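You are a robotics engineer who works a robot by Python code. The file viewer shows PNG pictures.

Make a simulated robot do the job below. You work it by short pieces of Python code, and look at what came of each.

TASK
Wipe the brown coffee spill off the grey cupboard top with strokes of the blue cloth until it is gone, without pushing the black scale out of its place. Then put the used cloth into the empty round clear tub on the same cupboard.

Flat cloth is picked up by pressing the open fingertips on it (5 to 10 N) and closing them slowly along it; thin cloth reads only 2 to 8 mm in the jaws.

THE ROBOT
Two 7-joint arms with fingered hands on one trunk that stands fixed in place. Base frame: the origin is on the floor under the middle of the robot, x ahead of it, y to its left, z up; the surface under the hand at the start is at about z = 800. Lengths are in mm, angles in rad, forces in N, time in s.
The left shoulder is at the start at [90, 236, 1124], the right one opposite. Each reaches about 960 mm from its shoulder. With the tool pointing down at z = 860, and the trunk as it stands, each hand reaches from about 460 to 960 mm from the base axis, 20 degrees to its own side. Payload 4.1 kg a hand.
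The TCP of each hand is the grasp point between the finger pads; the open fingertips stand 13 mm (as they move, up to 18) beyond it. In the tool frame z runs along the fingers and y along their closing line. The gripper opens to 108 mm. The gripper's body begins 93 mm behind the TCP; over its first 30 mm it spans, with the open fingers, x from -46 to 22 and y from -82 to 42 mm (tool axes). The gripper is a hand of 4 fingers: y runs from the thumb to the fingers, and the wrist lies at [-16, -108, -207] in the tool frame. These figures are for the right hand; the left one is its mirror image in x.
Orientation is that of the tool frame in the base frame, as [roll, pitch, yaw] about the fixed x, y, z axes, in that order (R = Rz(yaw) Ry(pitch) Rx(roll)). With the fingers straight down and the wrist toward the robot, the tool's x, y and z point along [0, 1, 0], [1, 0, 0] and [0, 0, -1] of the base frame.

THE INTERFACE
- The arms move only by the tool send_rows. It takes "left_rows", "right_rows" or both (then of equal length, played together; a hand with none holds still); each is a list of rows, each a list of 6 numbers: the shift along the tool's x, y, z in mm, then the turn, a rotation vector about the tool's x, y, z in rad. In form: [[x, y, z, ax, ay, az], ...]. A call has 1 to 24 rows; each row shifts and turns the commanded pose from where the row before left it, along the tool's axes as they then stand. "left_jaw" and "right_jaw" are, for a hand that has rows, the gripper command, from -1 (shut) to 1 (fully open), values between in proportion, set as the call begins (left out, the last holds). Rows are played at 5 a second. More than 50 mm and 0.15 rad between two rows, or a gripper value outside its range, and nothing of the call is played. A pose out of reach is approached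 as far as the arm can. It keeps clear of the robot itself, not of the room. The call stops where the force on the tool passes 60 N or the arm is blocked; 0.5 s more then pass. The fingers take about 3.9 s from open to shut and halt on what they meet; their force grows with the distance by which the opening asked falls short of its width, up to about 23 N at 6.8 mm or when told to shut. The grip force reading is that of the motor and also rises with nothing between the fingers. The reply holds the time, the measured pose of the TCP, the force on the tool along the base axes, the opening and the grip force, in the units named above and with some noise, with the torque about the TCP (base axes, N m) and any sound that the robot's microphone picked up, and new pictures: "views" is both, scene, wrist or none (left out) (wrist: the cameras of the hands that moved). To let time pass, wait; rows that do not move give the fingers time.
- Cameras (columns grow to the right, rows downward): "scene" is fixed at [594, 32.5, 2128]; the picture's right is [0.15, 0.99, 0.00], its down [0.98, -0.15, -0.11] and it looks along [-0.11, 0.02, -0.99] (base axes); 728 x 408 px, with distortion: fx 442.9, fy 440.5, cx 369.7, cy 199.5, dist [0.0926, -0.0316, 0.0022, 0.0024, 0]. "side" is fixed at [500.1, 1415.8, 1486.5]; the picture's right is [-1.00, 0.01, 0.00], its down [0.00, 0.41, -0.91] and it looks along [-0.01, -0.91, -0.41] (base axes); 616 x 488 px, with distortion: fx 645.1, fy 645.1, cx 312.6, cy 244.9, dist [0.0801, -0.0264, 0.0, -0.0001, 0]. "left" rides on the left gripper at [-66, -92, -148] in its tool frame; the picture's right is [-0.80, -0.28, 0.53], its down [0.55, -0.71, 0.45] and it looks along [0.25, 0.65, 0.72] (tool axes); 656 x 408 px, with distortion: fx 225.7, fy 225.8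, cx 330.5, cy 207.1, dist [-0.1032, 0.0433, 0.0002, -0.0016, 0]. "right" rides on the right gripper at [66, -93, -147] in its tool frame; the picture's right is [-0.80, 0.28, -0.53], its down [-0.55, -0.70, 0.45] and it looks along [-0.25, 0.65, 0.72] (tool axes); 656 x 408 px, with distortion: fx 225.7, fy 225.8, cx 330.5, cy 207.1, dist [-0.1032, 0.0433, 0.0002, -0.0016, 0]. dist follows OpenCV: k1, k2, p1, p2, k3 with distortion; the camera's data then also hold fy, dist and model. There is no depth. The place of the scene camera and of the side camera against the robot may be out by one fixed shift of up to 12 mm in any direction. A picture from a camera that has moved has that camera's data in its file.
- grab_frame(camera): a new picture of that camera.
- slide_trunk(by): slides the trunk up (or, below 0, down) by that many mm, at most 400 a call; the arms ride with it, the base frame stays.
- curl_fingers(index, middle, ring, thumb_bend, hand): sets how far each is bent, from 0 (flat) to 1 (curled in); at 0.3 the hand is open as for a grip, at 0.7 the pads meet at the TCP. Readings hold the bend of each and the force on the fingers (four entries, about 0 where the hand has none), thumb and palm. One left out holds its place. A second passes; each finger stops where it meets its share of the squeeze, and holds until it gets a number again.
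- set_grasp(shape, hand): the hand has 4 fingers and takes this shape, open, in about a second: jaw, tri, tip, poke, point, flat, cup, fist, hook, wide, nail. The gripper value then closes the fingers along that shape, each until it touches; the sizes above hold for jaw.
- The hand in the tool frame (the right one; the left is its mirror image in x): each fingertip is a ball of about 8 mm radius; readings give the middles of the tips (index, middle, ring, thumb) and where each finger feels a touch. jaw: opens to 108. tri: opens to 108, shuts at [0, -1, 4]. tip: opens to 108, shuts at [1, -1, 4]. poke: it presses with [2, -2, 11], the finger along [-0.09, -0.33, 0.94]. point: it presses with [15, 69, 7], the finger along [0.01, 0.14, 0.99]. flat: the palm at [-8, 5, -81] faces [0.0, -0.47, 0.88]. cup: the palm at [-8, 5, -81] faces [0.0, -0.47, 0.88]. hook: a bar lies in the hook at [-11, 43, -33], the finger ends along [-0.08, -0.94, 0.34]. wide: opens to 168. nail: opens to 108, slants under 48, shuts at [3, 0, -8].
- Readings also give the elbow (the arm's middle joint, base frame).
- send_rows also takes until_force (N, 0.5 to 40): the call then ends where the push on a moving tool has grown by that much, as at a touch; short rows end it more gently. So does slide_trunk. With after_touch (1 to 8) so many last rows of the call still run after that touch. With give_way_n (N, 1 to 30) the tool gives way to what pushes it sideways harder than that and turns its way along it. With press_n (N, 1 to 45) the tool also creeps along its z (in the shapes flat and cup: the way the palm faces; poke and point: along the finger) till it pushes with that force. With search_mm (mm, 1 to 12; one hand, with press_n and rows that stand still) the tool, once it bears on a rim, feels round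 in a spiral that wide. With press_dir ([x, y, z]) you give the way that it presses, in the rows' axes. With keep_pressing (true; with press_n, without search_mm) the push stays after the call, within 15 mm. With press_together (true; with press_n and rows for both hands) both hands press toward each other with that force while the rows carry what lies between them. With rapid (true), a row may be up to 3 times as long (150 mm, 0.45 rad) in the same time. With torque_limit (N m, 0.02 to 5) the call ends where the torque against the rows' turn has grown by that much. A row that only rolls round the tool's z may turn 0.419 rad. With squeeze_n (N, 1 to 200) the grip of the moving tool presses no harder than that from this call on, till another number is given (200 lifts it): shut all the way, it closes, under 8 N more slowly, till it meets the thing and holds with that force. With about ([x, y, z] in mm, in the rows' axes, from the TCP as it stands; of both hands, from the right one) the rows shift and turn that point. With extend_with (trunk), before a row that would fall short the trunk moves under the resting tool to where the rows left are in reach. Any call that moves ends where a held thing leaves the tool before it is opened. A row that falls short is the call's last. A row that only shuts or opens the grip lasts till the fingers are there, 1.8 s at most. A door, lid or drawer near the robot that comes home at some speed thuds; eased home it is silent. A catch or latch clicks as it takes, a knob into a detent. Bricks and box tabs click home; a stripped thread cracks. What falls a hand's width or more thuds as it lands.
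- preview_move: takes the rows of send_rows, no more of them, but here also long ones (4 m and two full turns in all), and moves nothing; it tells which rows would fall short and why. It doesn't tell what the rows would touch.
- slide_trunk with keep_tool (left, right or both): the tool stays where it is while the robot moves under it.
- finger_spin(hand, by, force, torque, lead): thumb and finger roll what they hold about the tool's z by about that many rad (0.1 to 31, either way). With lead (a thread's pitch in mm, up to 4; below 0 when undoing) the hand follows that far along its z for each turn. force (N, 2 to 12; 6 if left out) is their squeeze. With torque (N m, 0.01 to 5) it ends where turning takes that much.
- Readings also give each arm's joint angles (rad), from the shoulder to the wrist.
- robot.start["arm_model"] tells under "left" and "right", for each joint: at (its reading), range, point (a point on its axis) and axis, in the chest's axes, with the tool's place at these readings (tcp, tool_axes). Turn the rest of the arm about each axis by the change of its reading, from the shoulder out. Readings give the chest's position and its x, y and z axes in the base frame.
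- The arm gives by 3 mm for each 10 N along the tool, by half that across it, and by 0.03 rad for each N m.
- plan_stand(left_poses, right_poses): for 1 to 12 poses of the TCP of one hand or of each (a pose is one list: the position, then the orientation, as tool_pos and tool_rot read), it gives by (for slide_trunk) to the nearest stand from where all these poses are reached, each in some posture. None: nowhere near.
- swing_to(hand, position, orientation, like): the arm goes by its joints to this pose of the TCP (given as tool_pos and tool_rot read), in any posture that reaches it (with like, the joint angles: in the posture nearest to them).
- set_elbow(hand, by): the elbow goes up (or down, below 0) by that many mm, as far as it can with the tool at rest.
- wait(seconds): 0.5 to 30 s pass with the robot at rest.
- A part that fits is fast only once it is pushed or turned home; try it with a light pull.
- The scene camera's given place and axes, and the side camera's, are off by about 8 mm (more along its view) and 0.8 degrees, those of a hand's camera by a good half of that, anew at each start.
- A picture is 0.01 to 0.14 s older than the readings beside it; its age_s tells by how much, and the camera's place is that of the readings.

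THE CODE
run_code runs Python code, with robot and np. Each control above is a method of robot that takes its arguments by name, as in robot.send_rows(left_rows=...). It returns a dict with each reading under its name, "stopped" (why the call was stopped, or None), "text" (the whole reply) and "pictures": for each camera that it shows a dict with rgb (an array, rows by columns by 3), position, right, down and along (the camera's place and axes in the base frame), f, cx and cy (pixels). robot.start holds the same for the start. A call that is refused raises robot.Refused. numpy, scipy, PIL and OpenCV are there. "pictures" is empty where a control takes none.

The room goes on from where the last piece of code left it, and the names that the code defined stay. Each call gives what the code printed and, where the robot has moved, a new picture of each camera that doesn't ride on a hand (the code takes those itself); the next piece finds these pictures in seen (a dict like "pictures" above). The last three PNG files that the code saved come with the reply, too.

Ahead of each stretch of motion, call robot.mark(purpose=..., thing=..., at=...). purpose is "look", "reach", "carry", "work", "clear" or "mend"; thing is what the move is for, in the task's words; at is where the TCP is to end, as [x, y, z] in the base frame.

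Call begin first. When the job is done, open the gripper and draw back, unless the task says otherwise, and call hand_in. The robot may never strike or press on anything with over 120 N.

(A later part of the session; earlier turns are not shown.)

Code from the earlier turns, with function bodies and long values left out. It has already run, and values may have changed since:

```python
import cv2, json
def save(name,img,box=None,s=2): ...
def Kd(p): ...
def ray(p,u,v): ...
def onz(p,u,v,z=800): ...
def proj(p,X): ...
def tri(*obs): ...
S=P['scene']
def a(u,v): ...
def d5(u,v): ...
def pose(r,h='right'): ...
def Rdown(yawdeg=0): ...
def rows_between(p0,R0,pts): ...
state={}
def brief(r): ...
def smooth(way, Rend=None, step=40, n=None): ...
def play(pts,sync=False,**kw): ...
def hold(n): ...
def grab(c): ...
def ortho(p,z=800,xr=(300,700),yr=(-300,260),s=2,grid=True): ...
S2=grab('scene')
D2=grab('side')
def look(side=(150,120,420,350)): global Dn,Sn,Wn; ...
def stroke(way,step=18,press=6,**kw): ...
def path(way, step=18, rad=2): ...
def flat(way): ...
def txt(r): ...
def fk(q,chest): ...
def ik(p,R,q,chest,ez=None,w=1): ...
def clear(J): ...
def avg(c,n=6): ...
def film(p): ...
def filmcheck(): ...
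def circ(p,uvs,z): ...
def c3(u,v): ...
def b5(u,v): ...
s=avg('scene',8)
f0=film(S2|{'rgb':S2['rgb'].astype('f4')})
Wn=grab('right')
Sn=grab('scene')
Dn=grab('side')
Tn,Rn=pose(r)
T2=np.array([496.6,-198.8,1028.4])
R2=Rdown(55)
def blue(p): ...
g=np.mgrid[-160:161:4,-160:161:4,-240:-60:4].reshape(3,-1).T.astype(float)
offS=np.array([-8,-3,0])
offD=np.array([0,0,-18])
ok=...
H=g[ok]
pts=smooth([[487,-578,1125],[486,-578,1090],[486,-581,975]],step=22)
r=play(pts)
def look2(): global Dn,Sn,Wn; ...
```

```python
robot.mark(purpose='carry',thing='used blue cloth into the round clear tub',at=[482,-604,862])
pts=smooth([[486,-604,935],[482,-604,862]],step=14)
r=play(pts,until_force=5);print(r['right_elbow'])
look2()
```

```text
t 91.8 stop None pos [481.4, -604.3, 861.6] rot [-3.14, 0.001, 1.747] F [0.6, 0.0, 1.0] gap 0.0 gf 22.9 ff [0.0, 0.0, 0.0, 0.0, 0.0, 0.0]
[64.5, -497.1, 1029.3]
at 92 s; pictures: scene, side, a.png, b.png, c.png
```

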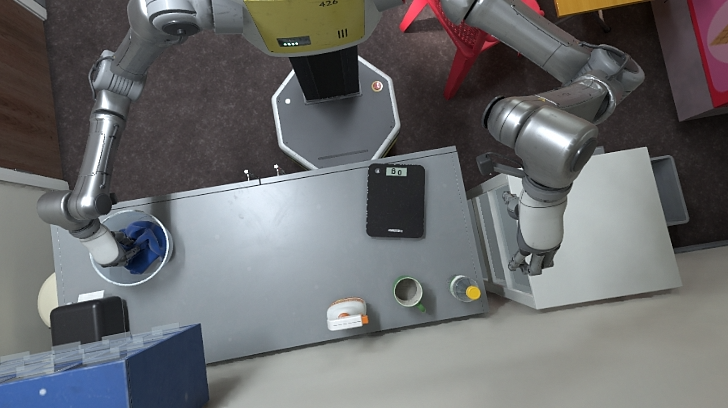

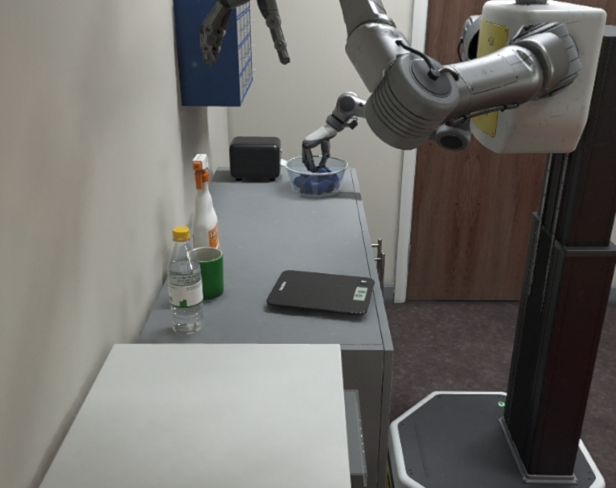

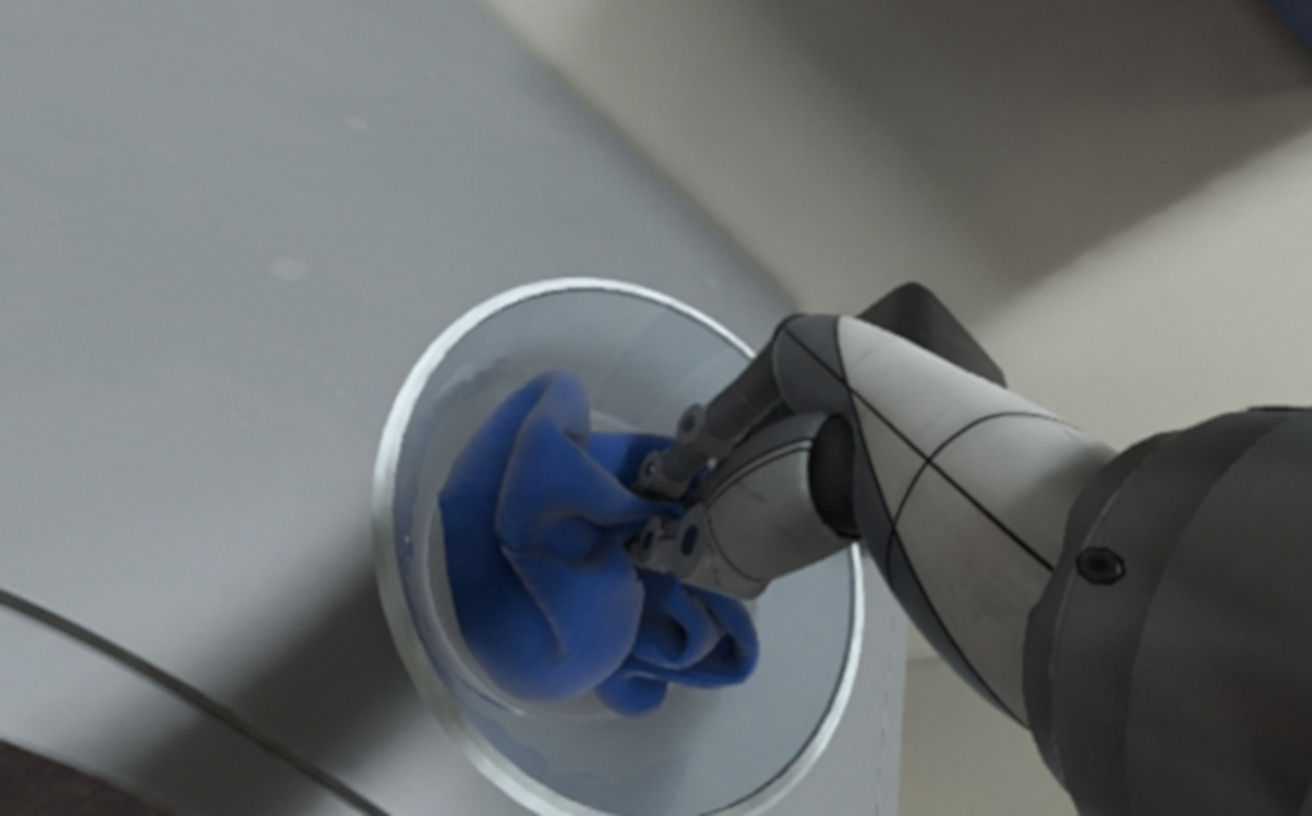

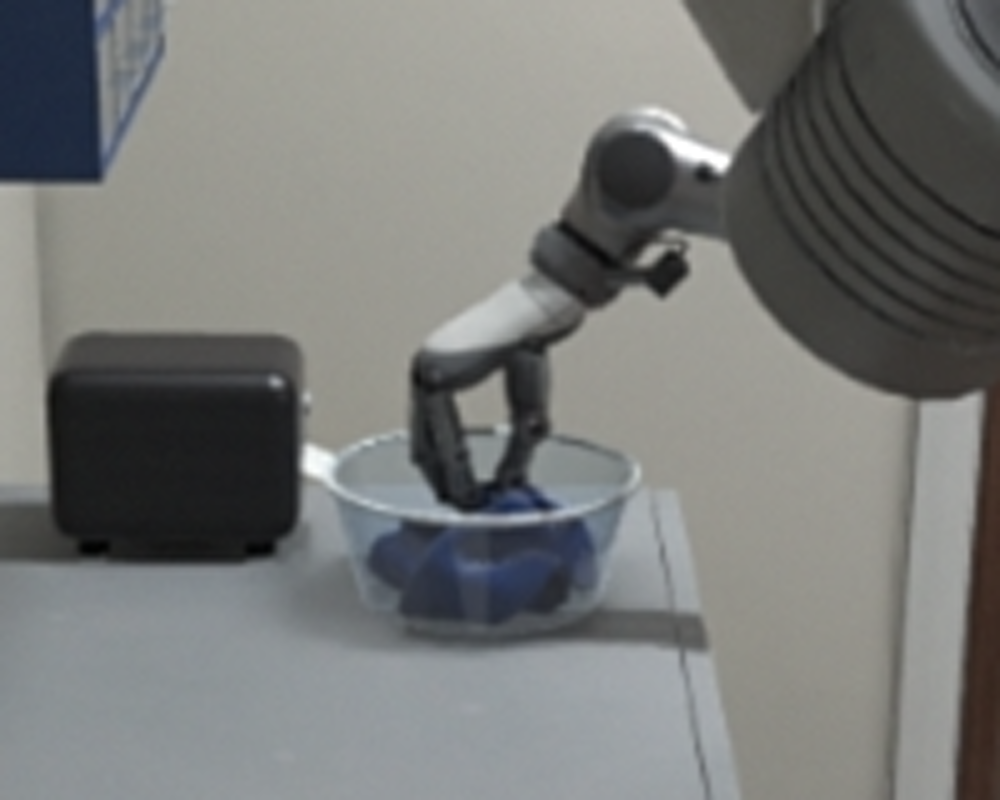

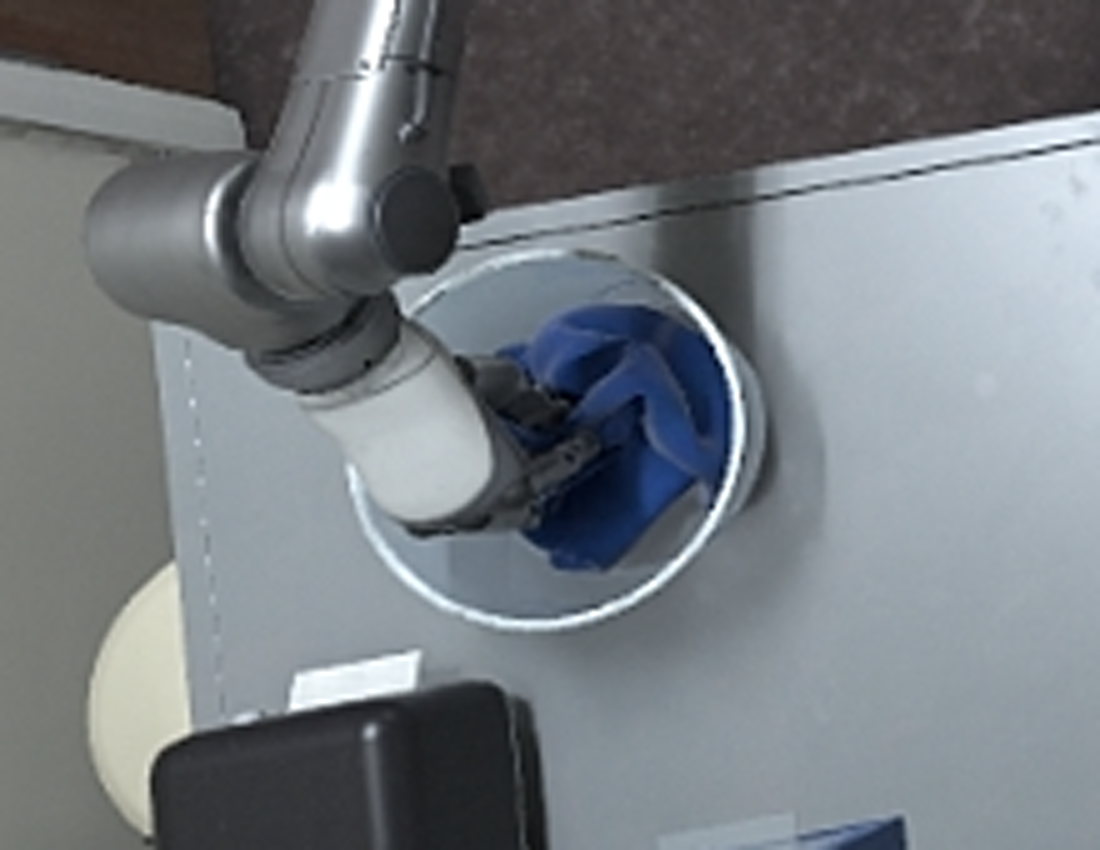

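```python
robot.mark(purpose='clear',thing='used blue cloth in the tub',at=[485,-575,1060])
r=play(hold(7),right_jaw=0)
r=play(smooth([[482,-604,990],[485,-575,1060]],step=22),right_jaw=1)
txt(r)
look2()
```

```text
t 94.5 stop None pos [481.2, -604.6, 860.1] rot [-3.14, 0.001, 1.745] F [0.2, 0.4, -0.3] gap 54.9 gf 0.0 ff [0.0, 0.1, 0.0, 0.0, 0.0, 0.0]
t 97.6 stop None pos [484.1, -574.4, 1058.3] rot [-3.14, 0.001, 1.745] F [0.3, -0.2, -0.3] gap 105.7 gf 0.1 ff [0.0, 0.1, 0.0, 0.0, 0.1, 0.0]
time_s: 97.6
right_tool_pos: [484.1, -574.4, 1058.3]
right_tool_rot: [-3.14, 0.001, 1.745]
right_ft_force: [0.3, -0.2, -0.3]
right_wrist_torque: [0.01, 0.01, 0.03]
right_finger_gap: 105.7
right_finger_force: 0.1
right_shape: jaw
right_bend: [0.31, 0.3, 0.3, 0.31]
right_finger forces: [0.0, 0.1, 0.0, 0.0, 0.1, 0.0]
right_fingertips: [[8.2, 58.9, 3.7], [-10.3, 62.6, 4.4], [-28.3, 62.3, -0.1], [-7.6, -61.1, 2.2]]
right_joint angles: [-0.019, 0.909, 0.48, 2.044, 1.096, -1.555, -0.04]
right_elbow: [94.3, -549.4, 1087.2]
right joints allow a turn about the tool's z of: [2.443, -3.316]
trunk travel left (down, up): [-818.0, 122.0]
chest position: [4.3, -1.0, 1310.8]
chest axes: [[1.0, 0.0, -0.0032], [0.0, 1.0, 0.0008], [0.0032, -0.0008, 1.0]]
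at 98 s; pictures: scene, side, a.png, b.png, c.png
```

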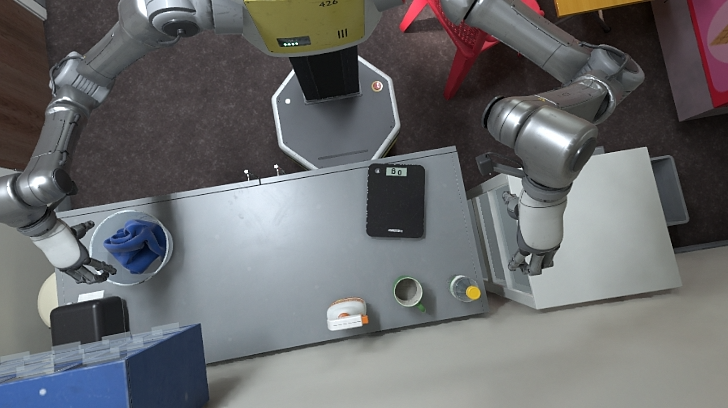

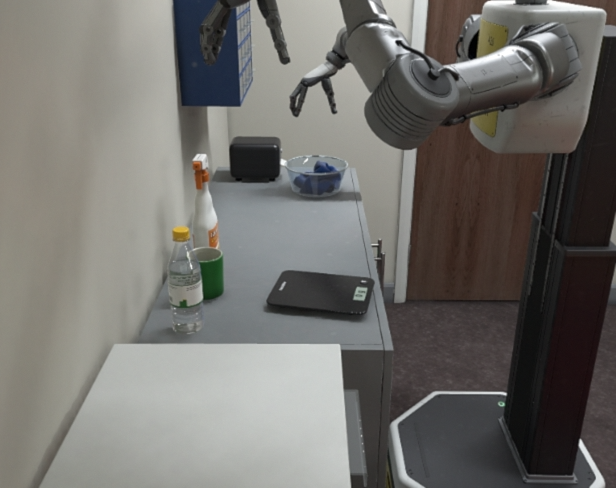

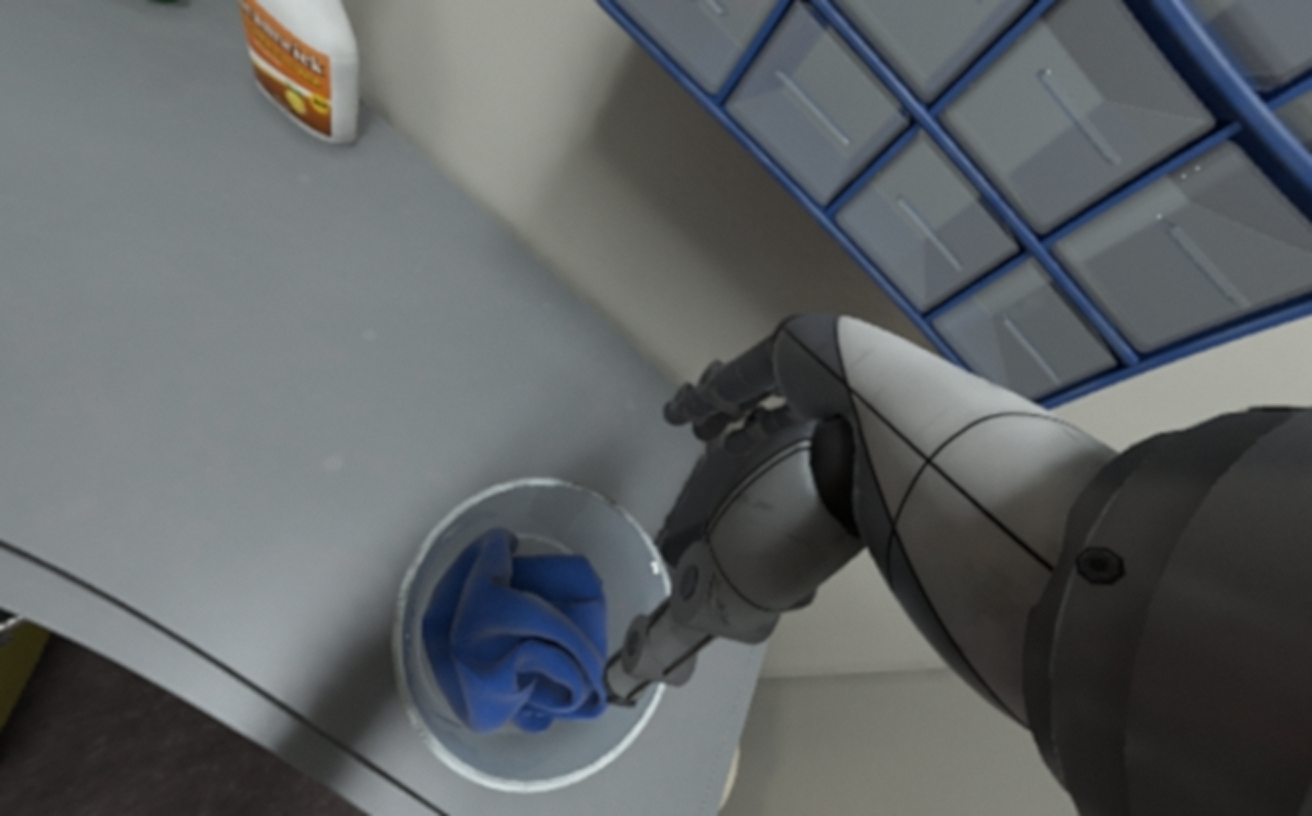

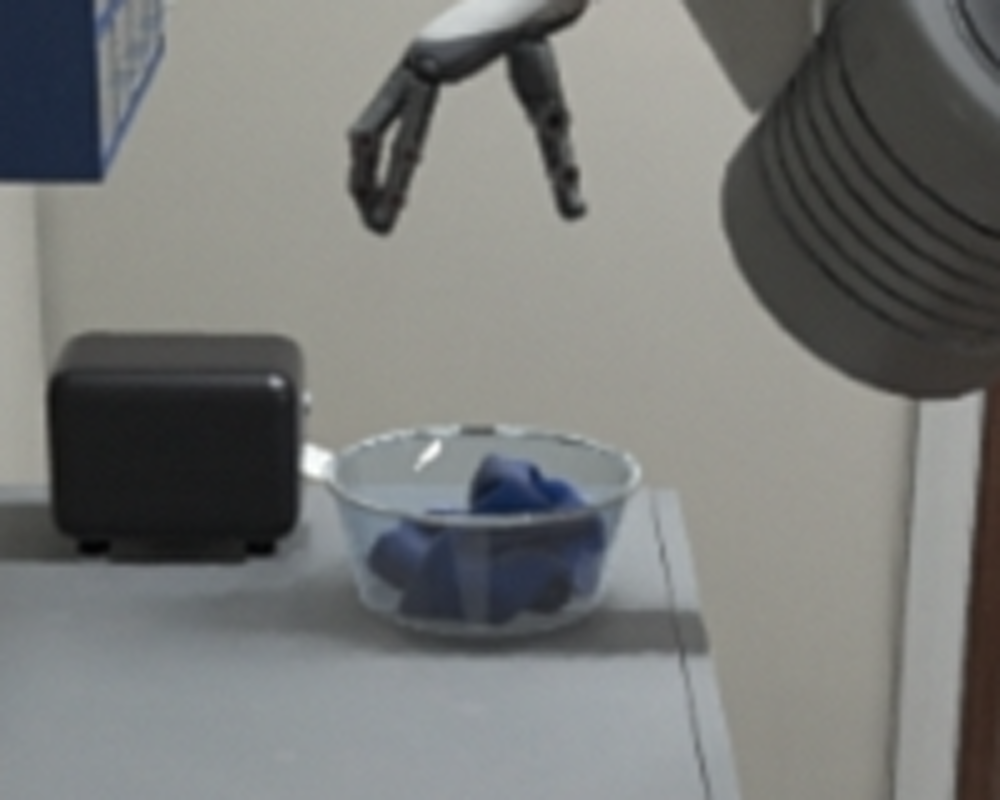

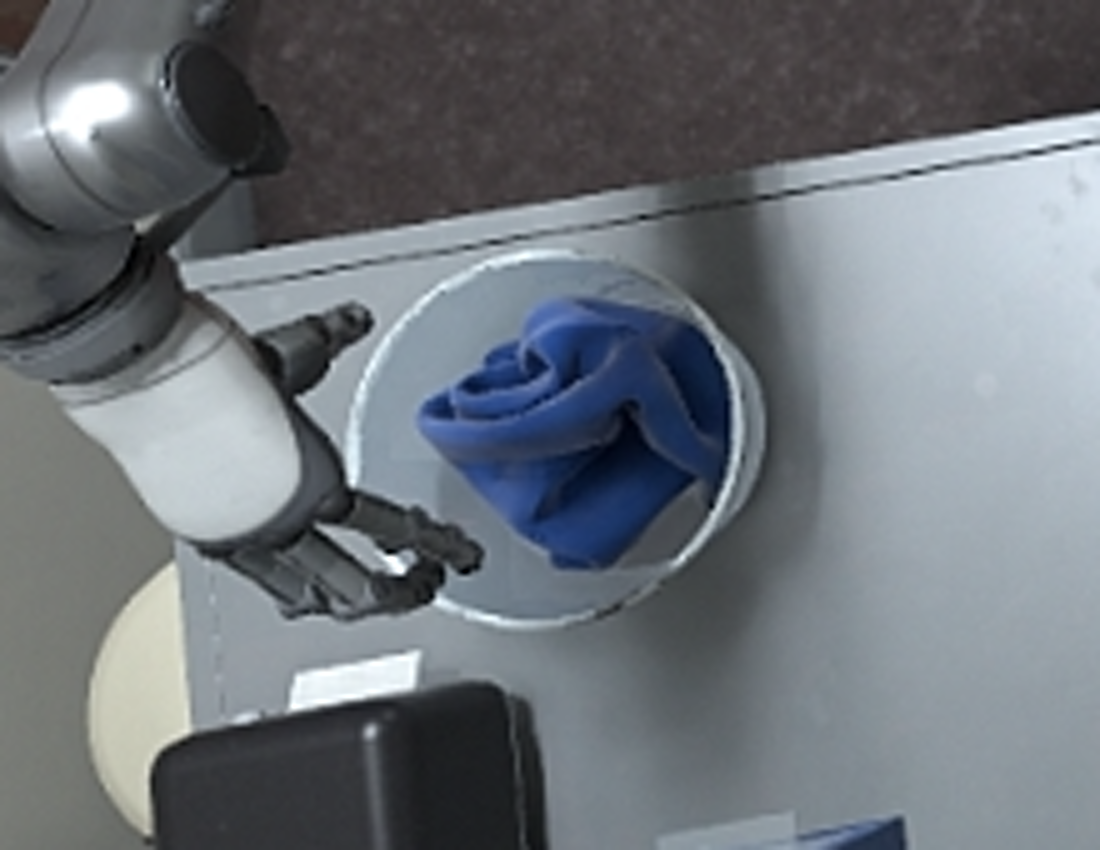

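```python
s=avg('scene')
g0=cv2.cvtColor(S['rgb'],cv2.COLOR_RGB2GRAY).astype('f4');g1=cv2.cvtColor(s['rgb'],cv2.COLOR_RGB2GRAY)
for n,(x0,y0,x1,y1) in dict(scale=(362,160,430,242),mug=(388,272,430,315),spray=(322,294,372,335),bottle=(446,272,484,304),black=(48,292,132,335),tub=(92,274,160,290)).items():
    m=cv2.matchTemplate(g1[y0-8:y1+8,x0-8:x1+8],g0[y0:y1,x0:x1],cv2.TM_CCOEFF_NORMED);_,v,_,l=cv2.minMaxLoc(m);print(n,np.array(l)-8,round(v,2))
film(s)
save('a.png',np.vstack([S['rgb'][140:370,40:500],s['rgb'][140:370,40:500].astype('u1')]),s=2)
```

```text
scale [0 0] 0.99
mug [0 0] 1.0
spray [0 0] 0.95
bottle [0 0] 1.0
black [0 0] 1.0
tub [0 0] 0.25
[3. 2. 4. 2. 2. 3. 3. 3. 3. 1.]
at 98 s; pictures: a.png
```

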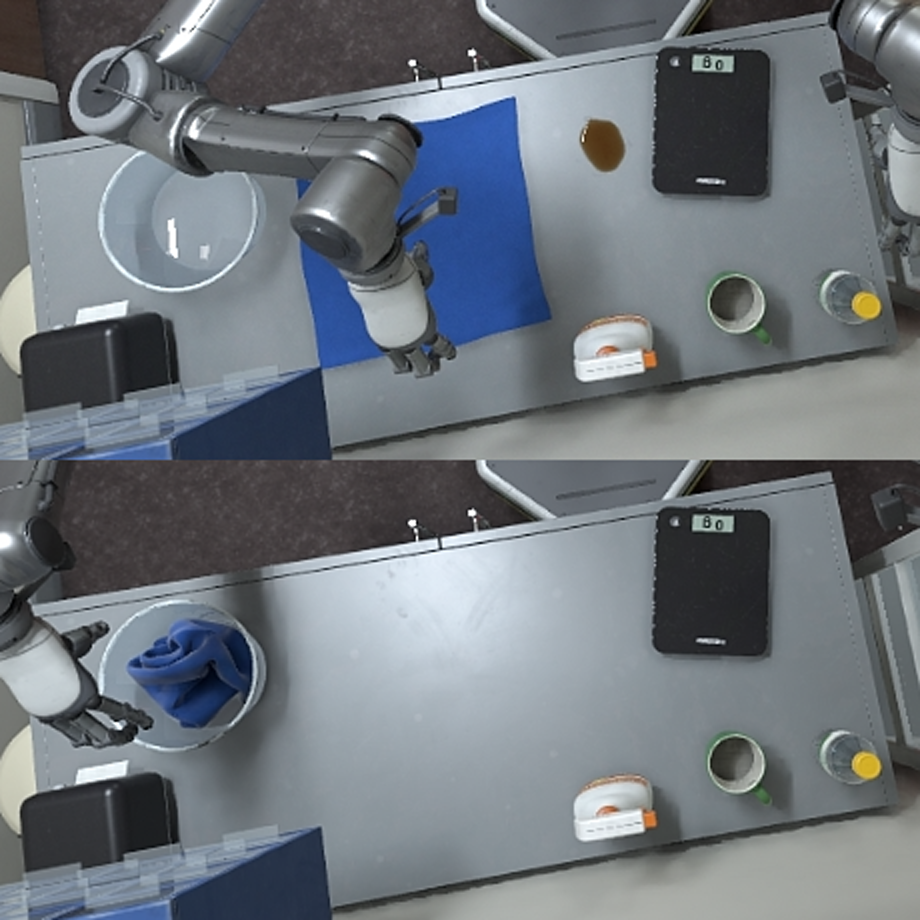

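Request:
hand_in()

```text
Handed in.
```

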